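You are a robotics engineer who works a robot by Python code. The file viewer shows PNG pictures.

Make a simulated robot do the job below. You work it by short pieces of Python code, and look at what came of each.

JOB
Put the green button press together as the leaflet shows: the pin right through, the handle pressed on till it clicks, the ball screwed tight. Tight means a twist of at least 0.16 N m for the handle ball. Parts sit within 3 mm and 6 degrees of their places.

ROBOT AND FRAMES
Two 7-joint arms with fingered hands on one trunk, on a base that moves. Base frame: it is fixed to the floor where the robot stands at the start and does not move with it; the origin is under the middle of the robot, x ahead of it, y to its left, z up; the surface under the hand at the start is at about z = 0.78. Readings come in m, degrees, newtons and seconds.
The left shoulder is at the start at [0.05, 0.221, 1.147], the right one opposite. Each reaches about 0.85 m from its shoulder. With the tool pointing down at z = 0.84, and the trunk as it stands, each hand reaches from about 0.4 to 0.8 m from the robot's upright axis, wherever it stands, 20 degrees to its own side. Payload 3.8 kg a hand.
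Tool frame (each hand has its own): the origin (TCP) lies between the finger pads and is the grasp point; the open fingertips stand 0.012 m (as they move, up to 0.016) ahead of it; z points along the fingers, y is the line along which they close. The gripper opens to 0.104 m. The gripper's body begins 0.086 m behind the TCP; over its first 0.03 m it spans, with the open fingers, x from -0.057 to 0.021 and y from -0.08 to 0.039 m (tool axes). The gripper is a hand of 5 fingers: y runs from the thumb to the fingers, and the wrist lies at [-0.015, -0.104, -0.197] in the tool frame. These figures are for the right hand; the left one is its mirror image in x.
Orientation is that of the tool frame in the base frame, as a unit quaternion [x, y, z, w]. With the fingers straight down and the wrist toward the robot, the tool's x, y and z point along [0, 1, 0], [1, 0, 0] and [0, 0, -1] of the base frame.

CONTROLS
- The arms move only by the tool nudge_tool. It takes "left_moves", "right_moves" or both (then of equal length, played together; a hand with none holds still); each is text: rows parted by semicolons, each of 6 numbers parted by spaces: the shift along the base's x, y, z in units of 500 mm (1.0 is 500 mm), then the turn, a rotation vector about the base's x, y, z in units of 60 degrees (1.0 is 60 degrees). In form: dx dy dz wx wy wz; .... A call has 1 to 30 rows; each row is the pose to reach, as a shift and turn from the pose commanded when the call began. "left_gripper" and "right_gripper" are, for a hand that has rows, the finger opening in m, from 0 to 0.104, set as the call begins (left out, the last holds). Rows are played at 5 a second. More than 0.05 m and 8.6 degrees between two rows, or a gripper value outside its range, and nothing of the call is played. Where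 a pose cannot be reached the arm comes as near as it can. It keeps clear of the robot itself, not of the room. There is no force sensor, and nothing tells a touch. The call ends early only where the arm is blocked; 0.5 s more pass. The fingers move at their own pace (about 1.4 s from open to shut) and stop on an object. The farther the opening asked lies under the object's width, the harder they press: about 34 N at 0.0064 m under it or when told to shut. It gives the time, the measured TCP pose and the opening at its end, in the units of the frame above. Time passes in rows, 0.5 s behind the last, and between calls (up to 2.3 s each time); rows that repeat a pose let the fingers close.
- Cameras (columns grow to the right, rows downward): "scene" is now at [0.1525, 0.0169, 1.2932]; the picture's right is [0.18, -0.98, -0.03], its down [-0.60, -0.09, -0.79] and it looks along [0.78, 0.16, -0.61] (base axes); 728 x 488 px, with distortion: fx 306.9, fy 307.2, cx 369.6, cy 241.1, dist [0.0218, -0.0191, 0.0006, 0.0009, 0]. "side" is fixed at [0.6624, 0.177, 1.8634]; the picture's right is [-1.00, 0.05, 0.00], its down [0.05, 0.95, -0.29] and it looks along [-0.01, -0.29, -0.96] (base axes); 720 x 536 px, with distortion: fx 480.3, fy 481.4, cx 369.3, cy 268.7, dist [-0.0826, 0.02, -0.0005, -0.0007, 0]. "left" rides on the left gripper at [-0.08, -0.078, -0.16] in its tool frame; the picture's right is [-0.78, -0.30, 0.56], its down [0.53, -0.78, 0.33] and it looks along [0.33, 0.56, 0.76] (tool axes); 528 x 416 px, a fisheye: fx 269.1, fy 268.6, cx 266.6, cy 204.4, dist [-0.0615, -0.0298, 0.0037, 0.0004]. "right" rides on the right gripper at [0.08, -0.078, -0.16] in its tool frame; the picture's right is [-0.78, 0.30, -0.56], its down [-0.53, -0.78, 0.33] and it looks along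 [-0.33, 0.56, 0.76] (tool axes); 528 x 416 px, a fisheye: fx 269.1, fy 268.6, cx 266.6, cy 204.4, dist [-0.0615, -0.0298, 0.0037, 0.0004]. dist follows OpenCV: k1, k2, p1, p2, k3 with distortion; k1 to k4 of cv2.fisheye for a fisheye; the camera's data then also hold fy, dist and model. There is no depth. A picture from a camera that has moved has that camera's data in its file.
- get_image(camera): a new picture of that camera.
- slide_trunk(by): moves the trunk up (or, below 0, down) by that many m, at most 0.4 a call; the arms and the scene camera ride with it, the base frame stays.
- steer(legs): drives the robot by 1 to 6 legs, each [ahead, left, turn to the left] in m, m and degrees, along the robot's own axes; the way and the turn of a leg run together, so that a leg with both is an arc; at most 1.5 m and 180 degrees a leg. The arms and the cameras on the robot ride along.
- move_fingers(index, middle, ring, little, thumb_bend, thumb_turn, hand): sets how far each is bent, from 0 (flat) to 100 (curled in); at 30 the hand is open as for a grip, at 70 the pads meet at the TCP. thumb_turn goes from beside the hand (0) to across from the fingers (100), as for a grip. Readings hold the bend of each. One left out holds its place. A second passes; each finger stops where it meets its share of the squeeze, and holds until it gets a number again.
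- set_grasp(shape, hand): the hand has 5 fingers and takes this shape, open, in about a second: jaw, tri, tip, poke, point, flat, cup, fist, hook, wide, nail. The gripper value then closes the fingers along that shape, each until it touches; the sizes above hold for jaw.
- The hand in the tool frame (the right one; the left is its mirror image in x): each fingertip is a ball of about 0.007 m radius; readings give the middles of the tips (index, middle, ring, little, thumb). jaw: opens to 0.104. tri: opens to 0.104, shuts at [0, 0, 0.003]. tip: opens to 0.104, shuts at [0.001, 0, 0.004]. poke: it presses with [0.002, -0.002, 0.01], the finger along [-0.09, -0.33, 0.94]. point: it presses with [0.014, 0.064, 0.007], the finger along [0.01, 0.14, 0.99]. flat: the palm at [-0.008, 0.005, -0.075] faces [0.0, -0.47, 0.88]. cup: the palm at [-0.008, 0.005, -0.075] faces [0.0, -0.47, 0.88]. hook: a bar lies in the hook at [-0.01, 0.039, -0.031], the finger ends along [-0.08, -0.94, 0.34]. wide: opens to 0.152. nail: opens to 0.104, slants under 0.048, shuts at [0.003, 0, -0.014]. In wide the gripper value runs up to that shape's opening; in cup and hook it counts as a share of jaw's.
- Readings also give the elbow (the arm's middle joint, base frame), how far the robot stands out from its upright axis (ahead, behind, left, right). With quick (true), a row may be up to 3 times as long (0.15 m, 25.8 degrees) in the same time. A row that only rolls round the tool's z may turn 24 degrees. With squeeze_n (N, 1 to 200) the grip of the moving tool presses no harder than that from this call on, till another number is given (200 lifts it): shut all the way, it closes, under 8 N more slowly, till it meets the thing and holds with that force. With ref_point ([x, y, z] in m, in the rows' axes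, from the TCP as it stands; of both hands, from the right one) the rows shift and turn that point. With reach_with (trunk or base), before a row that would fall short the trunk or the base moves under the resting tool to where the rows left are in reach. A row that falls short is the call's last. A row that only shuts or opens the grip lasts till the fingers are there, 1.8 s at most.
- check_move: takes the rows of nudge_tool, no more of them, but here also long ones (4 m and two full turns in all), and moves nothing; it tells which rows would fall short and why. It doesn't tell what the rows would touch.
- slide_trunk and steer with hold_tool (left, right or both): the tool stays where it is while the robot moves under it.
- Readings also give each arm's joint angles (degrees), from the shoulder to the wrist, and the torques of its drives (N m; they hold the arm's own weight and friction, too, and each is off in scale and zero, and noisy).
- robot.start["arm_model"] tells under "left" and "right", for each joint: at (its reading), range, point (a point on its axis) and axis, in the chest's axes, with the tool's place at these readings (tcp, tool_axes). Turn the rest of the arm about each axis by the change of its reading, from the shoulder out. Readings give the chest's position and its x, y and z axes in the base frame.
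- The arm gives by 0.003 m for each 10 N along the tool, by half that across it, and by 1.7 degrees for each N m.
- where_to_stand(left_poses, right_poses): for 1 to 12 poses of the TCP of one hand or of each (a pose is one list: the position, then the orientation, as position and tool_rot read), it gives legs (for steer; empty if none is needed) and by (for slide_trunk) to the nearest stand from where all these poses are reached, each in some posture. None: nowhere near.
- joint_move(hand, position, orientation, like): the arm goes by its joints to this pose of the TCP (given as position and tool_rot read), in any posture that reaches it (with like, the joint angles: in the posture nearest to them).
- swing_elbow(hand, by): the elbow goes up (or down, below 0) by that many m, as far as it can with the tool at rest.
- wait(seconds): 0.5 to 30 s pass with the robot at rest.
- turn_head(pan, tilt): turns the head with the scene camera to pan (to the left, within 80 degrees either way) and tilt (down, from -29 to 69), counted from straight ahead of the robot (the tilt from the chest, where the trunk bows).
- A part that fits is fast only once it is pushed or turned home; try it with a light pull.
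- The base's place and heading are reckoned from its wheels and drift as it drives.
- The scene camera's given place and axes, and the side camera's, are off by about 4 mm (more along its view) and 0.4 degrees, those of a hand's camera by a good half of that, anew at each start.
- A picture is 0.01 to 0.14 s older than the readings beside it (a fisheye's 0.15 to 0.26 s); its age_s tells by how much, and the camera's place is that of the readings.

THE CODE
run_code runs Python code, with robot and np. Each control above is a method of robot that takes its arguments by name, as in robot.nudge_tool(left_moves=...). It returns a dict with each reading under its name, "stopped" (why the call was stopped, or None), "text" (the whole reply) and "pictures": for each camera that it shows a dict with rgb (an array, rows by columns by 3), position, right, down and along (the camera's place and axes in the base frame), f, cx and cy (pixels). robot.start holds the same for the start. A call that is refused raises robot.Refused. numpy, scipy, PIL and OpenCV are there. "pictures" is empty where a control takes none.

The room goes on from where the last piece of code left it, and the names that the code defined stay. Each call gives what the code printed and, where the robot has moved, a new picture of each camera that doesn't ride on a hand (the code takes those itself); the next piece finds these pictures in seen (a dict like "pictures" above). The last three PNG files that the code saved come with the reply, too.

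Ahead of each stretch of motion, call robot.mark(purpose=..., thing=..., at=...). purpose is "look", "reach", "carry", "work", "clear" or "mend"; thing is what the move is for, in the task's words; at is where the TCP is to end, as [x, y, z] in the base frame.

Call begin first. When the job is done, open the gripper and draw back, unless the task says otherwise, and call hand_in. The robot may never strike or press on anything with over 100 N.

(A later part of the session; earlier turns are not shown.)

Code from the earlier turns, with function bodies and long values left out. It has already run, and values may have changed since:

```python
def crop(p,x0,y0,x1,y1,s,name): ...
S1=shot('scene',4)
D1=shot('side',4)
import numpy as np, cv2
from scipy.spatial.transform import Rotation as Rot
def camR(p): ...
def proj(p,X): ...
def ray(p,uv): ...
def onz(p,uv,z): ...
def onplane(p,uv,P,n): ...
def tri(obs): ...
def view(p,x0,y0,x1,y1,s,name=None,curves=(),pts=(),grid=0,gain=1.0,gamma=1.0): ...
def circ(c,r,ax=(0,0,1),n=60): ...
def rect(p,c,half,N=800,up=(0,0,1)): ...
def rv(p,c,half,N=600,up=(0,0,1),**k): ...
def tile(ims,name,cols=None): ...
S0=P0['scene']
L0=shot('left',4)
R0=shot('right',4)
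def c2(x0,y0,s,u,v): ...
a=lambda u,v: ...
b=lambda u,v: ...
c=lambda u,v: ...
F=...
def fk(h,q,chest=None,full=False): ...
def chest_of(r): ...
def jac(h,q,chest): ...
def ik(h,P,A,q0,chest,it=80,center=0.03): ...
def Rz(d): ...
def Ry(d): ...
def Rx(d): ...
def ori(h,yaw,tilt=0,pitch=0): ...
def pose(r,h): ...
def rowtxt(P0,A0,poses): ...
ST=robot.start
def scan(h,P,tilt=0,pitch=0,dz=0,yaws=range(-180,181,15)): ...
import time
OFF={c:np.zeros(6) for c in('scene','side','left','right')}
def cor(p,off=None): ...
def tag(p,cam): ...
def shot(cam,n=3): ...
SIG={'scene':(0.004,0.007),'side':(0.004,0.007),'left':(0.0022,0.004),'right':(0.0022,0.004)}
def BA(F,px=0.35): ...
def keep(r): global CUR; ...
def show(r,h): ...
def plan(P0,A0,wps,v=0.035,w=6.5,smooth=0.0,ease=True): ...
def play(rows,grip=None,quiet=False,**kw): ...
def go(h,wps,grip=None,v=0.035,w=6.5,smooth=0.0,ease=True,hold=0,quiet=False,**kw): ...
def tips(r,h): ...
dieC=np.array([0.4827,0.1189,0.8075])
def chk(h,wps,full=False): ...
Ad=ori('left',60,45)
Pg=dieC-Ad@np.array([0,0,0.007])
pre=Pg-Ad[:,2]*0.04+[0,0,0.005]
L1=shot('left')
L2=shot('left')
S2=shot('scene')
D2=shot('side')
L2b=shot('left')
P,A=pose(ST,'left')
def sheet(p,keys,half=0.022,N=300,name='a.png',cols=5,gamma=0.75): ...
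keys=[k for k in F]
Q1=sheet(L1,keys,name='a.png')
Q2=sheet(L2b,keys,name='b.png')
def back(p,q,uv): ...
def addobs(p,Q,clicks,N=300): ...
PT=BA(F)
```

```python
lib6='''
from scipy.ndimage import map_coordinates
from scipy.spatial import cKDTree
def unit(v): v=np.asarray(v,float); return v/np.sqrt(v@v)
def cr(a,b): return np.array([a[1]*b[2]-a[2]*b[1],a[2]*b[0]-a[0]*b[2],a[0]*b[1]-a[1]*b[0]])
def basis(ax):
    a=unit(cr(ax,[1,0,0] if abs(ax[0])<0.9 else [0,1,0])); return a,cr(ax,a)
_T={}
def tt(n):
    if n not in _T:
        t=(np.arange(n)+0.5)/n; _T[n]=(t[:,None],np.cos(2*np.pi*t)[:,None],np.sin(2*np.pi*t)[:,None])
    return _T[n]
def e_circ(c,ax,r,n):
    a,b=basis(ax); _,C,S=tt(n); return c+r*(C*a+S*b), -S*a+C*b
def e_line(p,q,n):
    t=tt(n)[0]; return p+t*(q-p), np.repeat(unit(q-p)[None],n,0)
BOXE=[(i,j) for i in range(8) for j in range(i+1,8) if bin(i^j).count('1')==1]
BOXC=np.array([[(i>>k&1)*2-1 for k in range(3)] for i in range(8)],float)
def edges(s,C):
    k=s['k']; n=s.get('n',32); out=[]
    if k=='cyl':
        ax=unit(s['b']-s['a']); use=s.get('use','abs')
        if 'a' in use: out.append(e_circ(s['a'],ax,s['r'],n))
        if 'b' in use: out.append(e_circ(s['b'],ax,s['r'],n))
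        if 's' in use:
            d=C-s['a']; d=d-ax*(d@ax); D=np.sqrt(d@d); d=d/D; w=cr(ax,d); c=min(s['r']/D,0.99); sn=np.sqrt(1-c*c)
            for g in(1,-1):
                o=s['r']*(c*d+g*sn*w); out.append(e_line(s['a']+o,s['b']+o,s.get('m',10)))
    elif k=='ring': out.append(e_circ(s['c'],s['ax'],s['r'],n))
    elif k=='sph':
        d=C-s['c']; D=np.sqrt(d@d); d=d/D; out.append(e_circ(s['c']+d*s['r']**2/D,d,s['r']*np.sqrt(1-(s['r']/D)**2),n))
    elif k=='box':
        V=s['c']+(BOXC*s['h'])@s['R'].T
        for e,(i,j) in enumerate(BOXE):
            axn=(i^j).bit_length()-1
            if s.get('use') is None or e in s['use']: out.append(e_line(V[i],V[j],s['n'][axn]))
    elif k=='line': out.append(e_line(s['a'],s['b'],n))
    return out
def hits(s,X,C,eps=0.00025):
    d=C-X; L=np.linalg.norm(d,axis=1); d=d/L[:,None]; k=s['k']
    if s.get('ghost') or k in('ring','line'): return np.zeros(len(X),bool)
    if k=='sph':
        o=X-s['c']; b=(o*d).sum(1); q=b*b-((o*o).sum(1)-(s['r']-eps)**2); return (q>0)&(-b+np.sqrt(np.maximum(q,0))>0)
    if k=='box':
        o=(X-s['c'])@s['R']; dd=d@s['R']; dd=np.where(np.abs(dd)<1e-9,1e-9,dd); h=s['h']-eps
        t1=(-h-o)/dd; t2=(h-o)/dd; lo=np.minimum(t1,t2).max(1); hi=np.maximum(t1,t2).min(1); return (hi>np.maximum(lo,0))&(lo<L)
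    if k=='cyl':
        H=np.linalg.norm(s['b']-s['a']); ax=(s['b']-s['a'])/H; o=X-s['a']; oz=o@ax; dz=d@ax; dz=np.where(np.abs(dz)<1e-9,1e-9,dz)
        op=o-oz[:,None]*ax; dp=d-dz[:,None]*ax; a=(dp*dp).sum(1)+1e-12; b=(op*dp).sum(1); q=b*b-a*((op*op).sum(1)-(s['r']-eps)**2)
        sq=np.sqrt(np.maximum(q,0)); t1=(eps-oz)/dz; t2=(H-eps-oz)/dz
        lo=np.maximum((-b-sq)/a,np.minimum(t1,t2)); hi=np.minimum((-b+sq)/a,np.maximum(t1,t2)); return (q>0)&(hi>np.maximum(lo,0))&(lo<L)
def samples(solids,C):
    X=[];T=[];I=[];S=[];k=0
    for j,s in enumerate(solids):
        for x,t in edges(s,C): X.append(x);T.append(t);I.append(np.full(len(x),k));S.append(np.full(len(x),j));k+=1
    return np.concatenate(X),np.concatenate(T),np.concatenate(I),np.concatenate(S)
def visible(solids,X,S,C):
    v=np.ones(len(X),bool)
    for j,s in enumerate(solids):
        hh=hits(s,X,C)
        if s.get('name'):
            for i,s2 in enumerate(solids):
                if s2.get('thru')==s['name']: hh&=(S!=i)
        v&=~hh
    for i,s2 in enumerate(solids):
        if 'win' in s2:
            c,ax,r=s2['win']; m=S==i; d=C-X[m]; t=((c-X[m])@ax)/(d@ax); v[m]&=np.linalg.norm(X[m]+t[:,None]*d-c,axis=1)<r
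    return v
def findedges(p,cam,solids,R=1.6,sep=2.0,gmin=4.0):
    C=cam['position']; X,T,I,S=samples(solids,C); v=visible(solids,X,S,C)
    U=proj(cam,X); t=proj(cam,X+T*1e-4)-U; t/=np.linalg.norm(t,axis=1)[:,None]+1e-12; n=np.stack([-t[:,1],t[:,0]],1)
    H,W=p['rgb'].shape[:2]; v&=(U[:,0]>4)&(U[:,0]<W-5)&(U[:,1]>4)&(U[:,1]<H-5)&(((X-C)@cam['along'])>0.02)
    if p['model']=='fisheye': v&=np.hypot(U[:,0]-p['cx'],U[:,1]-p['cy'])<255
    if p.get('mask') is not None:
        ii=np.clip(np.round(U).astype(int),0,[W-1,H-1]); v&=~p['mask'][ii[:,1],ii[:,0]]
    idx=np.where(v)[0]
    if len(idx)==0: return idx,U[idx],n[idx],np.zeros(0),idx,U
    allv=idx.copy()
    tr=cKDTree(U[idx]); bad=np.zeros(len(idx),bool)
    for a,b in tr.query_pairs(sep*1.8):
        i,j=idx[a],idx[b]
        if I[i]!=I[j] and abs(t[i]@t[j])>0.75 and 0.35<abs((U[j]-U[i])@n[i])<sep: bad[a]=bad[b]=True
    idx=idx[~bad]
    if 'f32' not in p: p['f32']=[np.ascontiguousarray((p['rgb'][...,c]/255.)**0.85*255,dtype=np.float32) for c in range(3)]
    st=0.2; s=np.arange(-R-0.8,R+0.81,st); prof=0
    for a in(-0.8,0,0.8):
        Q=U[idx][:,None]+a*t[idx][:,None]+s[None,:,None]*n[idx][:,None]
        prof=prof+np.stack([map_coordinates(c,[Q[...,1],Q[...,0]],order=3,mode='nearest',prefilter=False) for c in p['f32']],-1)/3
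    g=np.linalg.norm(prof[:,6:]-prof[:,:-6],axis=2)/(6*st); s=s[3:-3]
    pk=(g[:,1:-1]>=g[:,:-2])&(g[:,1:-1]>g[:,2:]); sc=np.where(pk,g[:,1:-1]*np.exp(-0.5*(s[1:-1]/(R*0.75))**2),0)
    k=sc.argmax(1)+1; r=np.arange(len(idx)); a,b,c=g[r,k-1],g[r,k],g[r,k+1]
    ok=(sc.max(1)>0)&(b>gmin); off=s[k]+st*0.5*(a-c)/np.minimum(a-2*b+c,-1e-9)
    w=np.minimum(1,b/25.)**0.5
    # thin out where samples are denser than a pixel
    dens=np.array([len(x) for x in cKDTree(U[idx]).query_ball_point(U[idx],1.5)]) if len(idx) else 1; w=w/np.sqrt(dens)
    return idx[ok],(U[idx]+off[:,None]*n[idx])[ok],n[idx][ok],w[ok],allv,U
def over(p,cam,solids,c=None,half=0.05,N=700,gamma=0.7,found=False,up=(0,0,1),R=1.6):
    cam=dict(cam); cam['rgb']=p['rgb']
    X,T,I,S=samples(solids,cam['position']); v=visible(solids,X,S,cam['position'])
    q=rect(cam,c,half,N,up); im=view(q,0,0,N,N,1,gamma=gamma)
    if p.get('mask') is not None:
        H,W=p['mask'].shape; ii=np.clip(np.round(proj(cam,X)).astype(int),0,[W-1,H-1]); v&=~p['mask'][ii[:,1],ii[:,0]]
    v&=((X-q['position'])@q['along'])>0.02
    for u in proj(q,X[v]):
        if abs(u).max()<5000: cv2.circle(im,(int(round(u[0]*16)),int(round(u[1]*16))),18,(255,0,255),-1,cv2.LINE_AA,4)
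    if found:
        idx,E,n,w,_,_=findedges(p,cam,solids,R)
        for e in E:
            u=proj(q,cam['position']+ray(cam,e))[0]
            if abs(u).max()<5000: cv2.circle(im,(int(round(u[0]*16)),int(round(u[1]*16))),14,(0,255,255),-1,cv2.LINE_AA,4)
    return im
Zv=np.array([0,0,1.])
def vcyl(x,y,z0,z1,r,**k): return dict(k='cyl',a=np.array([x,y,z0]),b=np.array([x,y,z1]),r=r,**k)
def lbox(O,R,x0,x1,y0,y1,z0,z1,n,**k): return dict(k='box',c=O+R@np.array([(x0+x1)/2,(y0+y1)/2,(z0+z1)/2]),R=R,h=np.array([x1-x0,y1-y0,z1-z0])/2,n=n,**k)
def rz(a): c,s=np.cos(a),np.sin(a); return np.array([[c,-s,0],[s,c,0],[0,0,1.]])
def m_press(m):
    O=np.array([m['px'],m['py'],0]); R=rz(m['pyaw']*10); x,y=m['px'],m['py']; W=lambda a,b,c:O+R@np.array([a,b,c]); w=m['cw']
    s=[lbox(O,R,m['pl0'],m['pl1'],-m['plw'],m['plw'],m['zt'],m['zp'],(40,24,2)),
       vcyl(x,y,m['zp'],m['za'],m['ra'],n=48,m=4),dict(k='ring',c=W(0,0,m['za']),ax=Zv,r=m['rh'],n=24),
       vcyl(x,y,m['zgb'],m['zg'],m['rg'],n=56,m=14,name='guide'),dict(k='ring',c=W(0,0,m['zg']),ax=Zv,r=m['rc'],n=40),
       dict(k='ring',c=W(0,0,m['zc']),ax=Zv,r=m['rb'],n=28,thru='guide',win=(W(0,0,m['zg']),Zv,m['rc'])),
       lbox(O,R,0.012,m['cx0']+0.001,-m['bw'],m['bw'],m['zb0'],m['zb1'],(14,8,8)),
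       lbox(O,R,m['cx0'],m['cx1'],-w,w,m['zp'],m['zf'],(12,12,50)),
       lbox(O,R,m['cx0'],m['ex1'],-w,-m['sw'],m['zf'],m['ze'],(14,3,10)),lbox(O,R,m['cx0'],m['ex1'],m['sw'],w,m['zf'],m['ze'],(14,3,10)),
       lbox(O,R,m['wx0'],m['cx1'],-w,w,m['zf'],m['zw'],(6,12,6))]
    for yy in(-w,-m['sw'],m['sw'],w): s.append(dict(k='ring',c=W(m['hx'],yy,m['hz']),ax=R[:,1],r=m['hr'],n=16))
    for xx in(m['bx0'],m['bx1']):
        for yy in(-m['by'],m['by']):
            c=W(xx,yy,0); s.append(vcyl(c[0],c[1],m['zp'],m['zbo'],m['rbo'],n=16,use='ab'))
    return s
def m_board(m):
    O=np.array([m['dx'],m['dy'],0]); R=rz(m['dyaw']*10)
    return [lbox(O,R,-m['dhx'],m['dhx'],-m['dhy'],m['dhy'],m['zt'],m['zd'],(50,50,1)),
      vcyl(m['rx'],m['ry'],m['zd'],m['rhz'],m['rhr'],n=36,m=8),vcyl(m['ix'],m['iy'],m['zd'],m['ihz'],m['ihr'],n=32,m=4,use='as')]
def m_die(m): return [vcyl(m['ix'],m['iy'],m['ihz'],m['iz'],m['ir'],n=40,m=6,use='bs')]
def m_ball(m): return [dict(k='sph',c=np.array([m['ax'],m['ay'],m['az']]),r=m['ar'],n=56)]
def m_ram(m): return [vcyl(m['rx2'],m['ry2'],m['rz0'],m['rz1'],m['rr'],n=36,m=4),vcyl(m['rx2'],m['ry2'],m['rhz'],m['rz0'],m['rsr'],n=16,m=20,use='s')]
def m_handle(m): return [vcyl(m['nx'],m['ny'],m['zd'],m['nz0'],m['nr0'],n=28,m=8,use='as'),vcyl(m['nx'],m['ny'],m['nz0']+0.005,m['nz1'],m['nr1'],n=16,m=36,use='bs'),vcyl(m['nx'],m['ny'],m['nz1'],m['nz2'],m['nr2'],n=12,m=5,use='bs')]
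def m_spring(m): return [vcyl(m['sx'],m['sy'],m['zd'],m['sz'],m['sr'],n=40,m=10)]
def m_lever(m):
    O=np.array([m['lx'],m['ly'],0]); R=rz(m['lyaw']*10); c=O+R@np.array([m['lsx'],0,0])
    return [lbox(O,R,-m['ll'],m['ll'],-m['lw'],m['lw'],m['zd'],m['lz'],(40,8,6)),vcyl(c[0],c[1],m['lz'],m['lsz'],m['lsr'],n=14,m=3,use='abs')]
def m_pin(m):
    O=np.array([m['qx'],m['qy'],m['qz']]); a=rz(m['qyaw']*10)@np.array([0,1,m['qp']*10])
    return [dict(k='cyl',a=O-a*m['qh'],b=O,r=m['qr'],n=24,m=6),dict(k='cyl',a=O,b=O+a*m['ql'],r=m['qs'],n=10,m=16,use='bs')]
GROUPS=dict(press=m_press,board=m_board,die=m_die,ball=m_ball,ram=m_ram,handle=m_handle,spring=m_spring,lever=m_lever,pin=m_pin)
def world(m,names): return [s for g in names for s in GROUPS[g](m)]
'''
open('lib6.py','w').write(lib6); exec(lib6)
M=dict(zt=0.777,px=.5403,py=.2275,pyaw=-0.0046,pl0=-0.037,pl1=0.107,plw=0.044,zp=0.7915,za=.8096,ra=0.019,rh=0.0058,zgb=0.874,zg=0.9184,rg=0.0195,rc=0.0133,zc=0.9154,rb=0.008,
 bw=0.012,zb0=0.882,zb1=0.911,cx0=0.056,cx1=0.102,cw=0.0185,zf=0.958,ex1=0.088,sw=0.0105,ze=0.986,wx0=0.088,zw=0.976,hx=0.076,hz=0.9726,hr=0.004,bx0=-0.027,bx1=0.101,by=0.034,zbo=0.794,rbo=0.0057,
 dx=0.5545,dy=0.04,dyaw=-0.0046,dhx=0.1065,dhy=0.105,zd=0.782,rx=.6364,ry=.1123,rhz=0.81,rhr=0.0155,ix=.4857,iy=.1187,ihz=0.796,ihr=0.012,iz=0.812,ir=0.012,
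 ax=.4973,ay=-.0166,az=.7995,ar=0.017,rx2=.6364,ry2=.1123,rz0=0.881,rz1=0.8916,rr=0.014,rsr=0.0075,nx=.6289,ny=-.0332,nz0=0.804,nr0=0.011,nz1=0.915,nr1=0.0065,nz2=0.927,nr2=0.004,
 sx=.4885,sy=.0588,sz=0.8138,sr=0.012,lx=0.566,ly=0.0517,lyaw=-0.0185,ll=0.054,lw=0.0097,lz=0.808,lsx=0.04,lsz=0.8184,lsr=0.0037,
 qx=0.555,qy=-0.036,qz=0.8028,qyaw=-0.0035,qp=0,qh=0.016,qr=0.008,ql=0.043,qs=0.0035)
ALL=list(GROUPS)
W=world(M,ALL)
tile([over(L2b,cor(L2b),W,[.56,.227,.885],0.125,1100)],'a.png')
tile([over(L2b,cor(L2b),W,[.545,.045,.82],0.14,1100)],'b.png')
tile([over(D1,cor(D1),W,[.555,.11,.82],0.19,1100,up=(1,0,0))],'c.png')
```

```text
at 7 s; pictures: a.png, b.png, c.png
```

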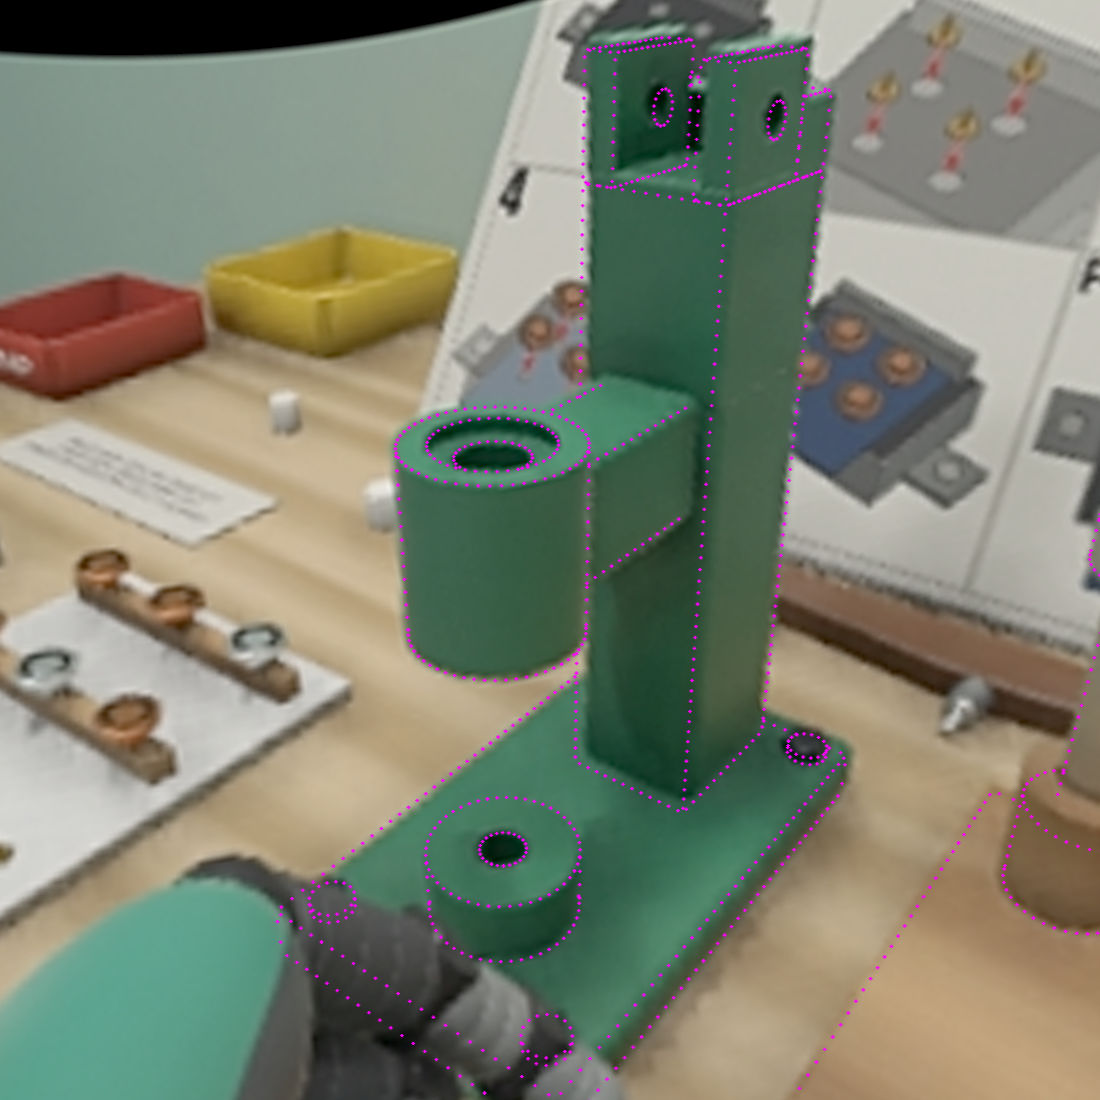

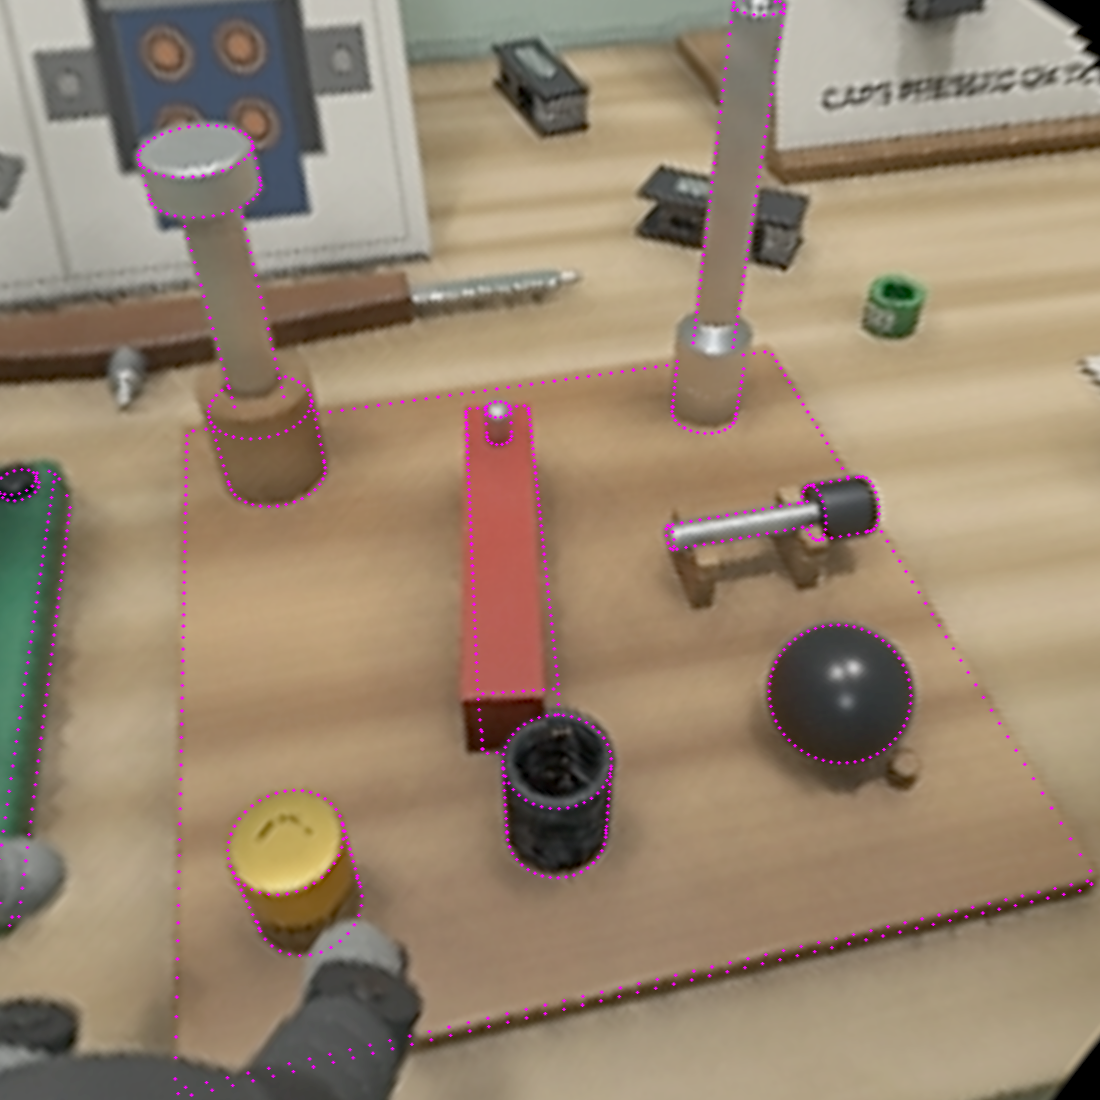

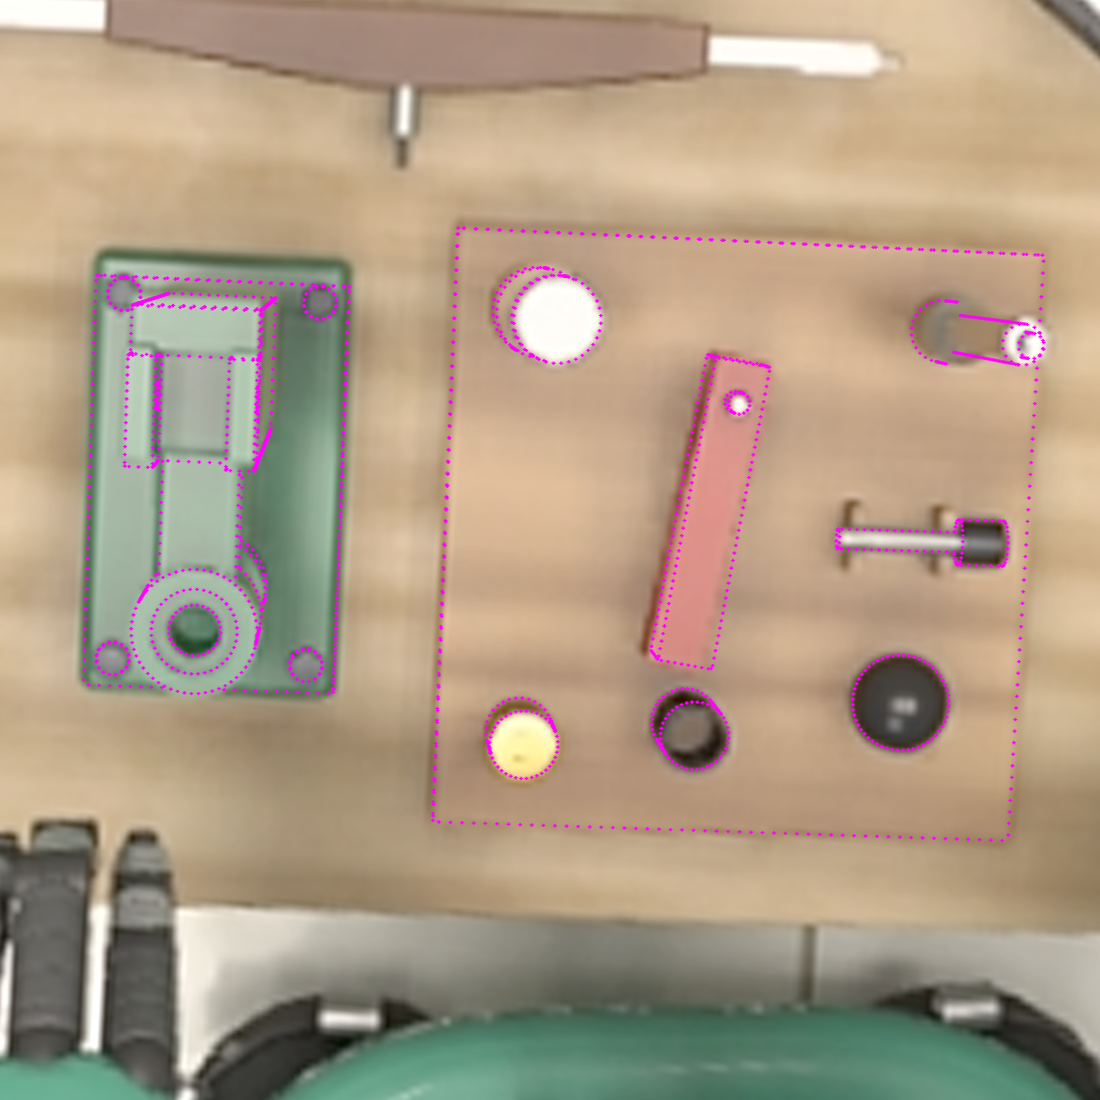

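```python
lib7='''
def handmask(p,r,h):
    m=np.zeros((416,528),np.uint8)
    poly=np.array([(0,245),(60,238),(85,245),(130,190),(165,163),(195,153),(215,165),(222,200),(245,235),(262,275),(262,318),(235,325),(185,296),(160,345),(153,385),(130,416),(0,416)])
    fx=(lambda a:a) if h=='left' else (lambda a:np.stack([533-np.asarray(a)[...,0],np.asarray(a)[...,1]],-1))
    cv2.fillPoly(m,[fx(poly).astype(np.int32)],1)
    U=proj(p,tips(r,h)); I=lambda u:(int(round(u[0])),int(round(u[1])))
    for i,(b,th) in enumerate([((205,175),34),((205,200),40),((200,215),36),((195,225),30),((235,290),40)]):
        b=fx(np.array(b,float)); cv2.line(m,I(b),I(b+(U[i]-b)*0.85),1,th); cv2.circle(m,I(U[i]),14,1,-1)
    return m>0
def cam_of(p,off=None,d=None):
    o=(OFF[p['cam']] if off is None else off)+(p.get('d',np.zeros(6)) if d is None else d)
    return cor({k:v for k,v in p.items() if k not in('f32','mask')},o)
DSIG={'left':(0.0005,0.0015),'right':(0.0005,0.0015),'scene':(0.0006,0.001),'side':(0.00001,0.00001)}
def fit(views,M,free,fit_off=True,fit_d=True,iters=4,R=1.6,px=0.5,msig=0.004,verbose=True,extra=None,prior=None):
    """views: list of pictures with p['groups']; free: names of model values to fit"""
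    cams=sorted({p['cam'] for p in views}) if fit_off else []
    nm=len(free); N=nm+6*len(cams)+(6*len(views) if fit_d else 0); M0=dict(M)
    for it in range(iters):
        H=np.zeros((N,N)); g=np.zeros(N); rep=[]
        Mp=[]
        for k in free: m=dict(M); m[k]+=1e-5; Mp.append(m)
        for vi,p in enumerate(views):
            cam=cam_of(p); C=cam['position']
            GS=[GROUPS[gn](M) for gn in p['groups']]; W=[s for x in GS for s in x]
            idx,E,n,w,_,U=findedges(p,cam,W,R if it<iters-2 or iters<3 else min(R,1.3))
            if len(idx)==0: rep.append((0,0)); continue
            XS=[samples(x,C)[0] for x in GS]; X=np.concatenate(XS); st=np.cumsum([0]+[len(x) for x in XS])
            res=((U[idx]-E)*n).sum(1); J=np.zeros((len(idx),N))
            G=np.stack([((proj(cam,X[idx]+e*1e-5)-U[idx])*n).sum(1)/1e-5 for e in np.eye(3)],1)
            for gi,gn in enumerate(p['groups']):
                class T_(dict):
                    def __getitem__(s,k): used.add(k); return dict.__getitem__(s,k)
                used=set(); GROUPS[gn](T_(M)); sel=(idx>=st[gi])&(idx<st[gi+1])
                if not sel.any(): continue
                for j,k in enumerate(free):
                    if k in used:
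                        dX=(samples(GROUPS[gn](Mp[j]),C)[0]-XS[gi])[idx[sel]-st[gi]]/1e-5; J[sel,j]+=(dX*G[sel]).sum(1)
            if fit_off or fit_d:
                Jc=np.stack([((proj(cam_of(p,d=p.get('d',np.zeros(6))+e*1e-5),X[idx])-U[idx])*n).sum(1)/1e-5 for e in np.eye(6)],1)
                if fit_off: o=nm+6*cams.index(p['cam']); J[:,o:o+6]=Jc
                if fit_d: o=nm+6*len(cams)+6*vi; J[:,o:o+6]=Jc
            sc=0.8 if (it<2 and iters>3) else 0.35
            ww=w**2/(1+(res/sc)**2)/px**2
            H+=J.T@(J*ww[:,None]); g+=J.T@(res*ww); rep.append((len(idx),round(float(np.median(np.abs(res))),3)))
        sig=np.r_[[ (prior or {}).get(k,msig) for k in free],np.concatenate([np.repeat(SIG[c],3) for c in cams]) if cams else [],np.concatenate([np.repeat(p.get('dsig',DSIG[p['cam']]),3) for p in views]) if fit_d else []]
        x=np.r_[[M[k]-M0[k] for k in free],np.concatenate([OFF[c] for c in cams]) if cams else [],np.concatenate([p.get('d',np.zeros(6)) for p in views]) if fit_d else []]
        H+=np.diag(1/sig**2); g+=x/sig**2
        dx=-np.linalg.solve(H,g)
        for j,k in enumerate(free): M[k]+=dx[j]
        for j,c in enumerate(cams): OFF[c]=OFF[c]+dx[nm+6*j:nm+6*j+6]
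        if fit_d:
            for j,p in enumerate(views): o=nm+6*len(cams)+6*j; p['d']=p.get('d',np.zeros(6))+dx[o:o+6]
    sd=np.sqrt(np.diag(np.linalg.inv(H)))
    if verbose:
        print(rep)
        print(' '.join('%s=%.2f(%.2f)'%(k,M[k]*1000,sd[j]*1000) for j,k in enumerate(free)))
        for c in cams: print(c,OFF[c][:3]*1000,np.degrees(OFF[c][3:]))
        if fit_d:
            for p in views: print('  d',p['cam'],np.round(p['d'][:3]*1000,2),np.round(np.degrees(p['d'][3:]),3))
    return sd
'''
open('lib7.py','w').write(lib7); exec(lib7)
M.update(pl1=0.115,lyaw=-0.021,ly=0.0532,rhz=0.814,cx0=0.058,ze=0.9875)
L1r=dict(CUR); L1r['left_position']=[0.4544,0.1341,0.9395]; L1r['left_tool_rot']=Rot.from_matrix(ori('left',18,15)).as_quat()
L0['mask']=handmask(L0,ST,'left'); R0['mask']=handmask(R0,ST,'right'); L1['mask']=handmask(L1,L1r,'left'); L2b['mask']=handmask(L2b,CUR,'left')
VIEWS=[S0,S1,D1,L0,R0,L1,L2b]
for p in VIEWS: p['groups']=ALL
t=time.time()
fit(VIEWS,M,list(M),iters=8,R=2.0); print(time.time()-t)
W=world(M,ALL)
tile([over(L2b,cam_of(L2b),W,[.56,.227,.885],0.125,1100)],'a.png')
tile([over(L2b,cam_of(L2b),W,[.545,.045,.82],0.14,1100)],'b.png')
tile([over(L1,cam_of(L1),W,[.555,.13,.86],0.19,1200)],'c.png')
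```

```text
[(1390, 0.121), (1528, 0.152), (1014, 0.319), (1012, 0.213), (1183, 0.155), (1029, 0.184), (1377, 0.212)]
zt=775.44(0.81) px=540.09(0.70) py=227.73(0.70) pyaw=-4.17(0.21) pl0=-39.84(0.19) pl1=113.10(0.36) plw=44.08(0.11) zp=790.36(0.79) za=809.08(0.79) ra=18.34(0.14) rh=5.72(0.20) zgb=874.62(0.71) zg=918.78(0.67) rg=20.12(0.08) rc=13.64(0.13) zc=914.73(0.70) rb=7.98(0.18) bw=13.56(0.13) zb0=881.60(0.74) zb1=911.15(0.69) cx0=59.25(0.19) cx1=102.01(0.33) cw=18.75(0.07) zf=958.95(0.67) ex1=90.47(0.35) sw=11.04(0.10) ze=987.53(0.65) wx0=87.35(0.43) zw=976.59(0.69) hx=74.81(0.35) hz=973.27(0.69) hr=4.03(0.19) bx0=-27.60(0.36) bx1=101.52(0.46) by=33.93(0.25) zbo=795.51(0.87) rbo=6.12(0.17) dx=554.30(0.68) dy=40.44(0.63) dyaw=-4.20(0.19) dhx=108.08(0.22) dhy=105.79(0.21) zd=783.83(0.79) rx=635.94(0.76) ry=112.98(0.69) rhz=818.77(0.79) rhr=16.99(0.11) ix=484.85(0.69) iy=119.29(0.62) ihz=796.00(4.00) ihr=11.96(0.18) iz=812.42(0.87) ir=11.23(0.10) ax=496.49(0.70) ay=-15.98(0.62) az=799.70(0.83) ar=17.50(0.07) rx2=635.88(0.78) ry2=112.86(0.68) rz0=880.59(0.76) rz1=891.96(0.73) rr=13.95(0.12) rsr=8.08(0.10) nx=629.49(0.77) ny=-33.21(0.69) nz0=804.00(4.00) nr0=12.30(0.21) nz1=914.28(0.72) nr1=7.04(0.07) nz2=926.15(0.76) nr2=3.96(0.25) sx=487.99(0.67) sy=59.31(0.60) sz=814.22(0.82) sr=12.02(0.09) lx=565.94(0.71) ly=53.90(0.63) lyaw=-22.42(0.24) ll=55.31(0.20) lw=9.96(0.06) lz=807.37(0.81) lsx=38.74(0.49) lsz=818.28(0.99) lsr=2.89(0.24) qx=554.93(0.76) qy=-34.24(0.69) qz=802.26(0.87) qyaw=-5.03(1.27) qp=2.67(1.66) qh=17.03(0.33) qr=8.59(0.17) ql=41.16(0.46) qs=1.59(0.12)
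left [ 0.2583 -0.3924  0.9173] [-0.0287 -0.1964 -0.2624]
right [ 0.1304 -0.3988  1.8173] [ 0.0553  0.1277 -0.093 ]
scene [0.6109 0.1977 6.9358] [ 0.2024 -0.0956  0.1723]
side [ -2.449   -8.6093 -13.1175] [ 0.7166  0.0198 -0.1963]
  d scene [0.16 0.09 0.07] [ 0.002 -0.015 -0.021]
  d scene [-0.14 -0.09  0.08] [0.002 0.013 0.025]
  d side [-0. -0. -0.] [ 0.  0. -0.]
  d left [ 0.29 -0.07  0.57] [ 0.027 -0.085  0.059]
  d right [ 0.01 -0.02  0.09] [ 0.008  0.018 -0.013]
  d left [-0.04  0.1  -0.62] [ 0.053  0.04  -0.021]
  d left [-0.24 -0.05  0.09] [-0.084  0.017 -0.075]
15.323556661605835
at 7 s; pictures: a.png, b.png, c.png
```

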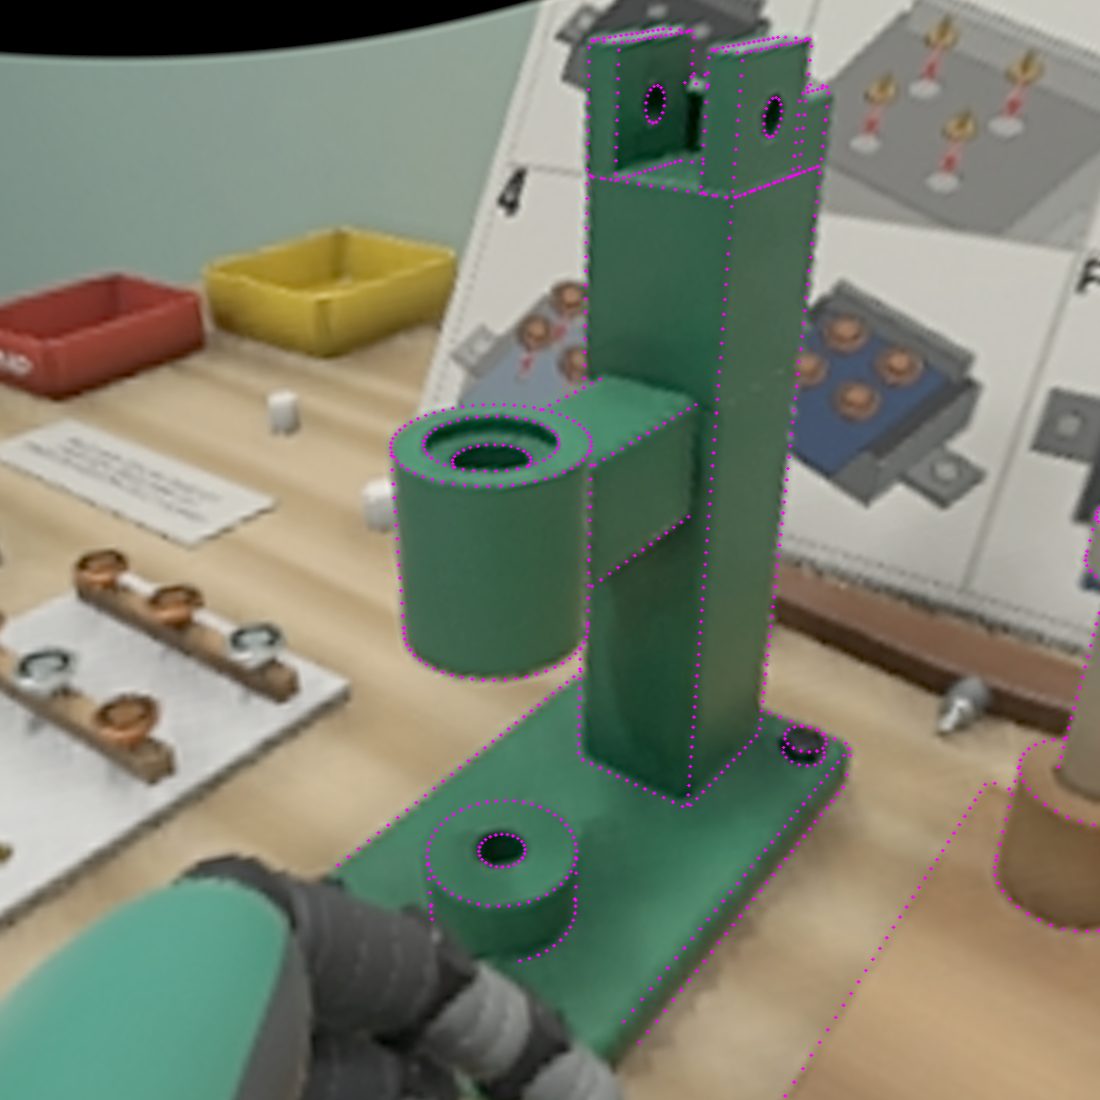

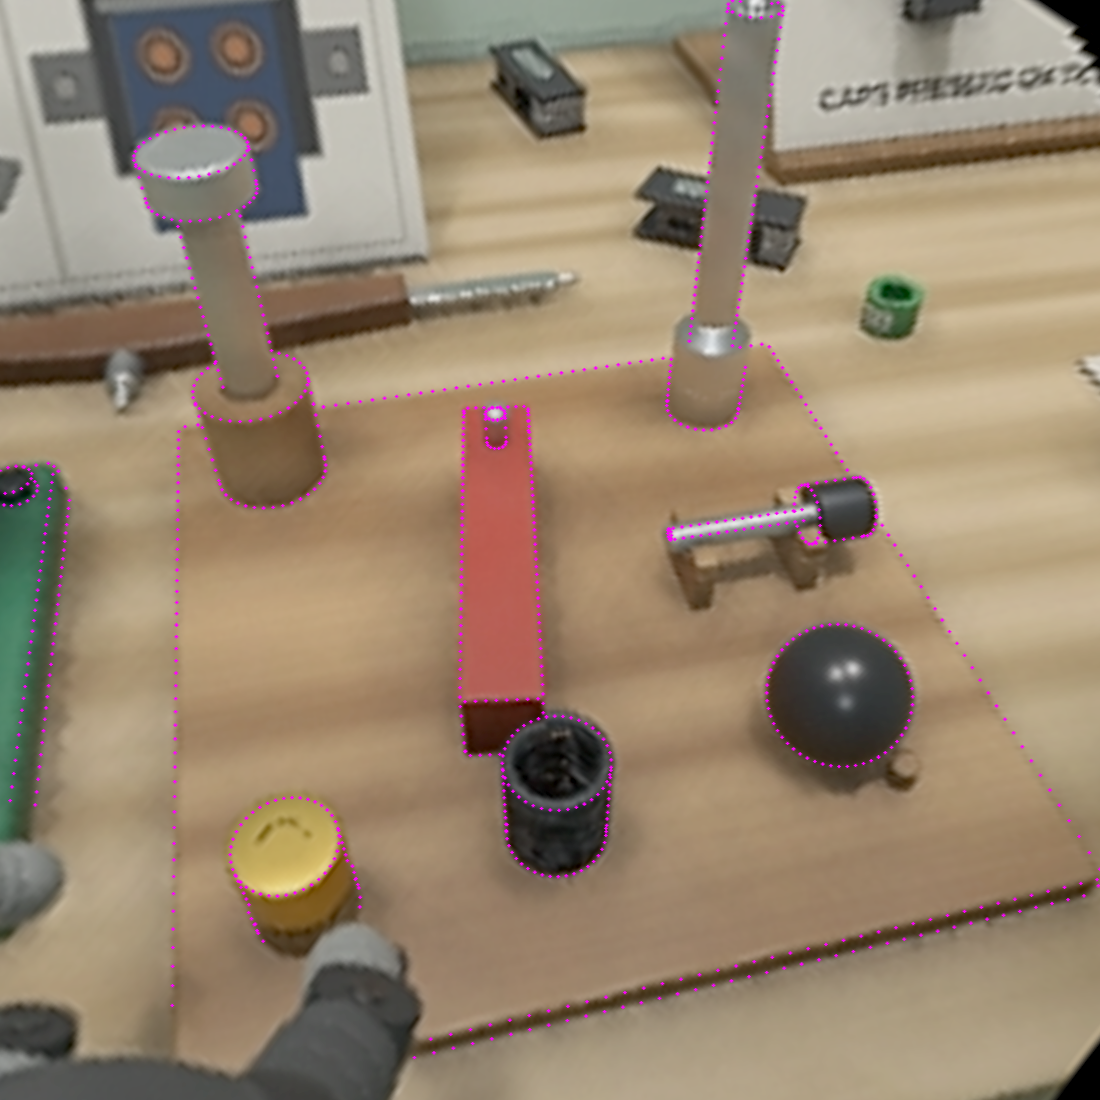

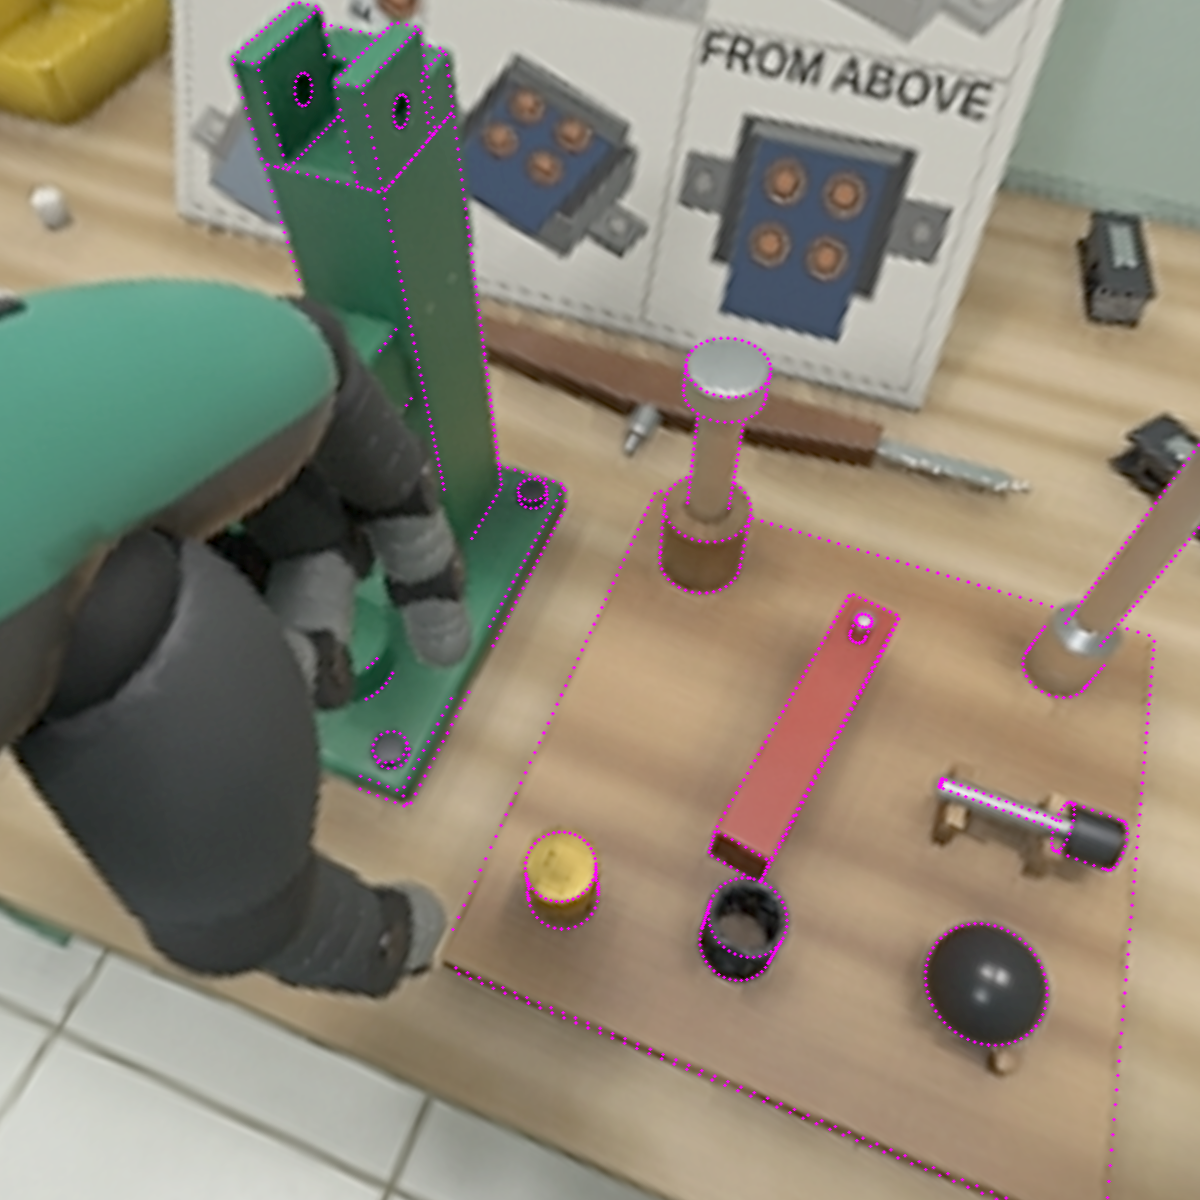

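```python
def m_board(m):
    return [vcyl(m['rx'],m['ry'],m['zd'],m['rhz'],m['rhr'],n=36,m=8),vcyl(m['ix'],m['iy'],m['zd'],m['ihz'],m['ihr'],n=32,m=4,use='as')]
def m_pin(m):
    O=np.array([m['qx'],m['qy'],m['qz']]); a=rz(m['qyaw']*10)@np.array([0,1,m['qp']*10])
    return [dict(k='cyl',a=O-a*m['qh'],b=O,r=m['qr'],n=24,m=6,use='as'),dict(k='cyl',a=O,b=O+a*m['ql'],r=0.0035,n=10,m=16,use='bs' if m.get('pinshaft') else 'b')]
GROUPS.update(board=m_board,pin=m_pin)
M.update(zt=0.778,zd=0.783,qy=-0.036,ql=0.043,qh=0.016,ir=0.012,nz0=0.81)
OFF['side']=np.array([-0.0008,-0.0008,-0.005,0.0055,0,-0.002])
free=[k for k in M if k not in('dx','dy','dyaw','dhx','dhy','qs','ihz','nz0')]
fit(VIEWS,M,free,iters=6,R=1.6)
W=world(M,ALL)
def tipsph(r,h): return [dict(k='sph',c=c,r=0.007,n=40,ghost=True) for c in tips(r,h)]
p=dict(L2b); p['mask']=None
P,A=pose(CUR,'left')
tile([over(p,cam_of(L2b),tipsph(CUR,'left')+m_die(M),P,0.05,700,gamma=0.6),over(S2,cam_of(S2),tipsph(CUR,'left')+m_die(M),P,0.07,700,gamma=0.6),over(D2,cam_of(D2),tipsph(CUR,'left')+m_die(M),P,0.07,700,gamma=0.6,up=(1,0,0)),over(D2,cam_of(D2),W,[.56,.2,.85],0.1,700,gamma=1,up=(1,0,0))],'a.png',2)
```

```text
[(1142, 0.132), (1276, 0.152), (722, 0.268), (840, 0.172), (1006, 0.125), (873, 0.189), (1155, 0.201)]
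zt=776.22(0.86) px=540.13(0.71) py=227.69(0.72) pyaw=-4.06(0.21) pl0=-40.31(0.20) pl1=114.39(0.36) plw=44.33(0.11) zp=790.77(0.81) za=809.43(0.80) ra=18.39(0.14) rh=5.74(0.21) zgb=875.07(0.72) zg=919.31(0.68) rg=20.16(0.08) rc=13.65(0.13) zc=915.26(0.70) rb=7.99(0.18) bw=13.71(0.12) zb0=882.08(0.75) zb1=911.55(0.69) cx0=59.71(0.19) cx1=102.99(0.31) cw=18.76(0.07) zf=959.27(0.67) ex1=91.19(0.36) sw=11.08(0.10) ze=987.90(0.66) wx0=88.07(0.42) zw=976.70(0.69) hx=75.41(0.35) hz=973.58(0.70) hr=4.06(0.19) bx0=-27.71(0.37) bx1=100.63(0.51) by=33.91(0.25) zbo=796.08(0.89) rbo=5.95(0.17) zd=784.03(0.83) rx=636.03(0.81) ry=112.83(0.71) rhz=818.96(0.81) rhr=17.05(0.11) ix=484.57(0.70) iy=119.07(0.63) ihr=11.87(0.17) iz=813.15(0.86) ir=11.32(0.10) ax=496.38(0.73) ay=-16.34(0.64) az=799.71(0.85) ar=17.52(0.07) rx2=636.27(0.79) ry2=112.67(0.70) rz0=880.63(0.76) rz1=892.01(0.73) rr=13.99(0.12) rsr=8.10(0.10) nx=629.64(0.80) ny=-33.68(0.71) nr0=12.56(0.17) nz1=914.32(0.72) nr1=7.05(0.07) nz2=926.25(0.76) nr2=4.00(0.25) sx=487.83(0.70) sy=59.00(0.62) sz=814.67(0.83) sr=12.10(0.09) lx=565.97(0.74) ly=53.63(0.64) lyaw=-22.44(0.24) ll=55.42(0.19) lw=10.00(0.06) lz=807.43(0.81) lsx=38.51(0.47) lsz=818.53(0.96) lsr=2.70(0.25) qx=554.71(0.82) qy=-36.12(2.35) qz=802.21(0.92) qyaw=-6.74(1.86) qp=2.84(2.24) qh=15.53(2.33) qr=8.62(0.14) ql=42.39(2.33)
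left [ 0.7952 -0.537  -0.078 ] [-0.0336 -0.0845 -0.304 ]
right [0.4491 0.6237 0.3492] [ 0.0237  0.0441 -0.1895]
scene [ 1.3347 -0.3521  5.5697] [ 0.2341 -0.0898  0.111 ]
side [-3.0127  6.7224 -3.5149] [-0.0091 -0.0845  0.0967]
  d scene [ 0.   -0.06 -0.03] [-0.    -0.    -0.011]
  d scene [0.03 0.05 0.16] [ 0.005 -0.002  0.013]
  d side [-0.  0. -0.] [-0. -0.  0.]
  d left [ 0.1  -0.06  0.17] [ 0.004 -0.094  0.085]
  d right [0.02 0.03 0.02] [ 0.003  0.006 -0.027]
  d left [ 0.07  0.11 -0.45] [ 0.053  0.034 -0.027]
  d left [-0.13 -0.08  0.28] [-0.062  0.049 -0.1  ]
at 7 s; pictures: a.png
```

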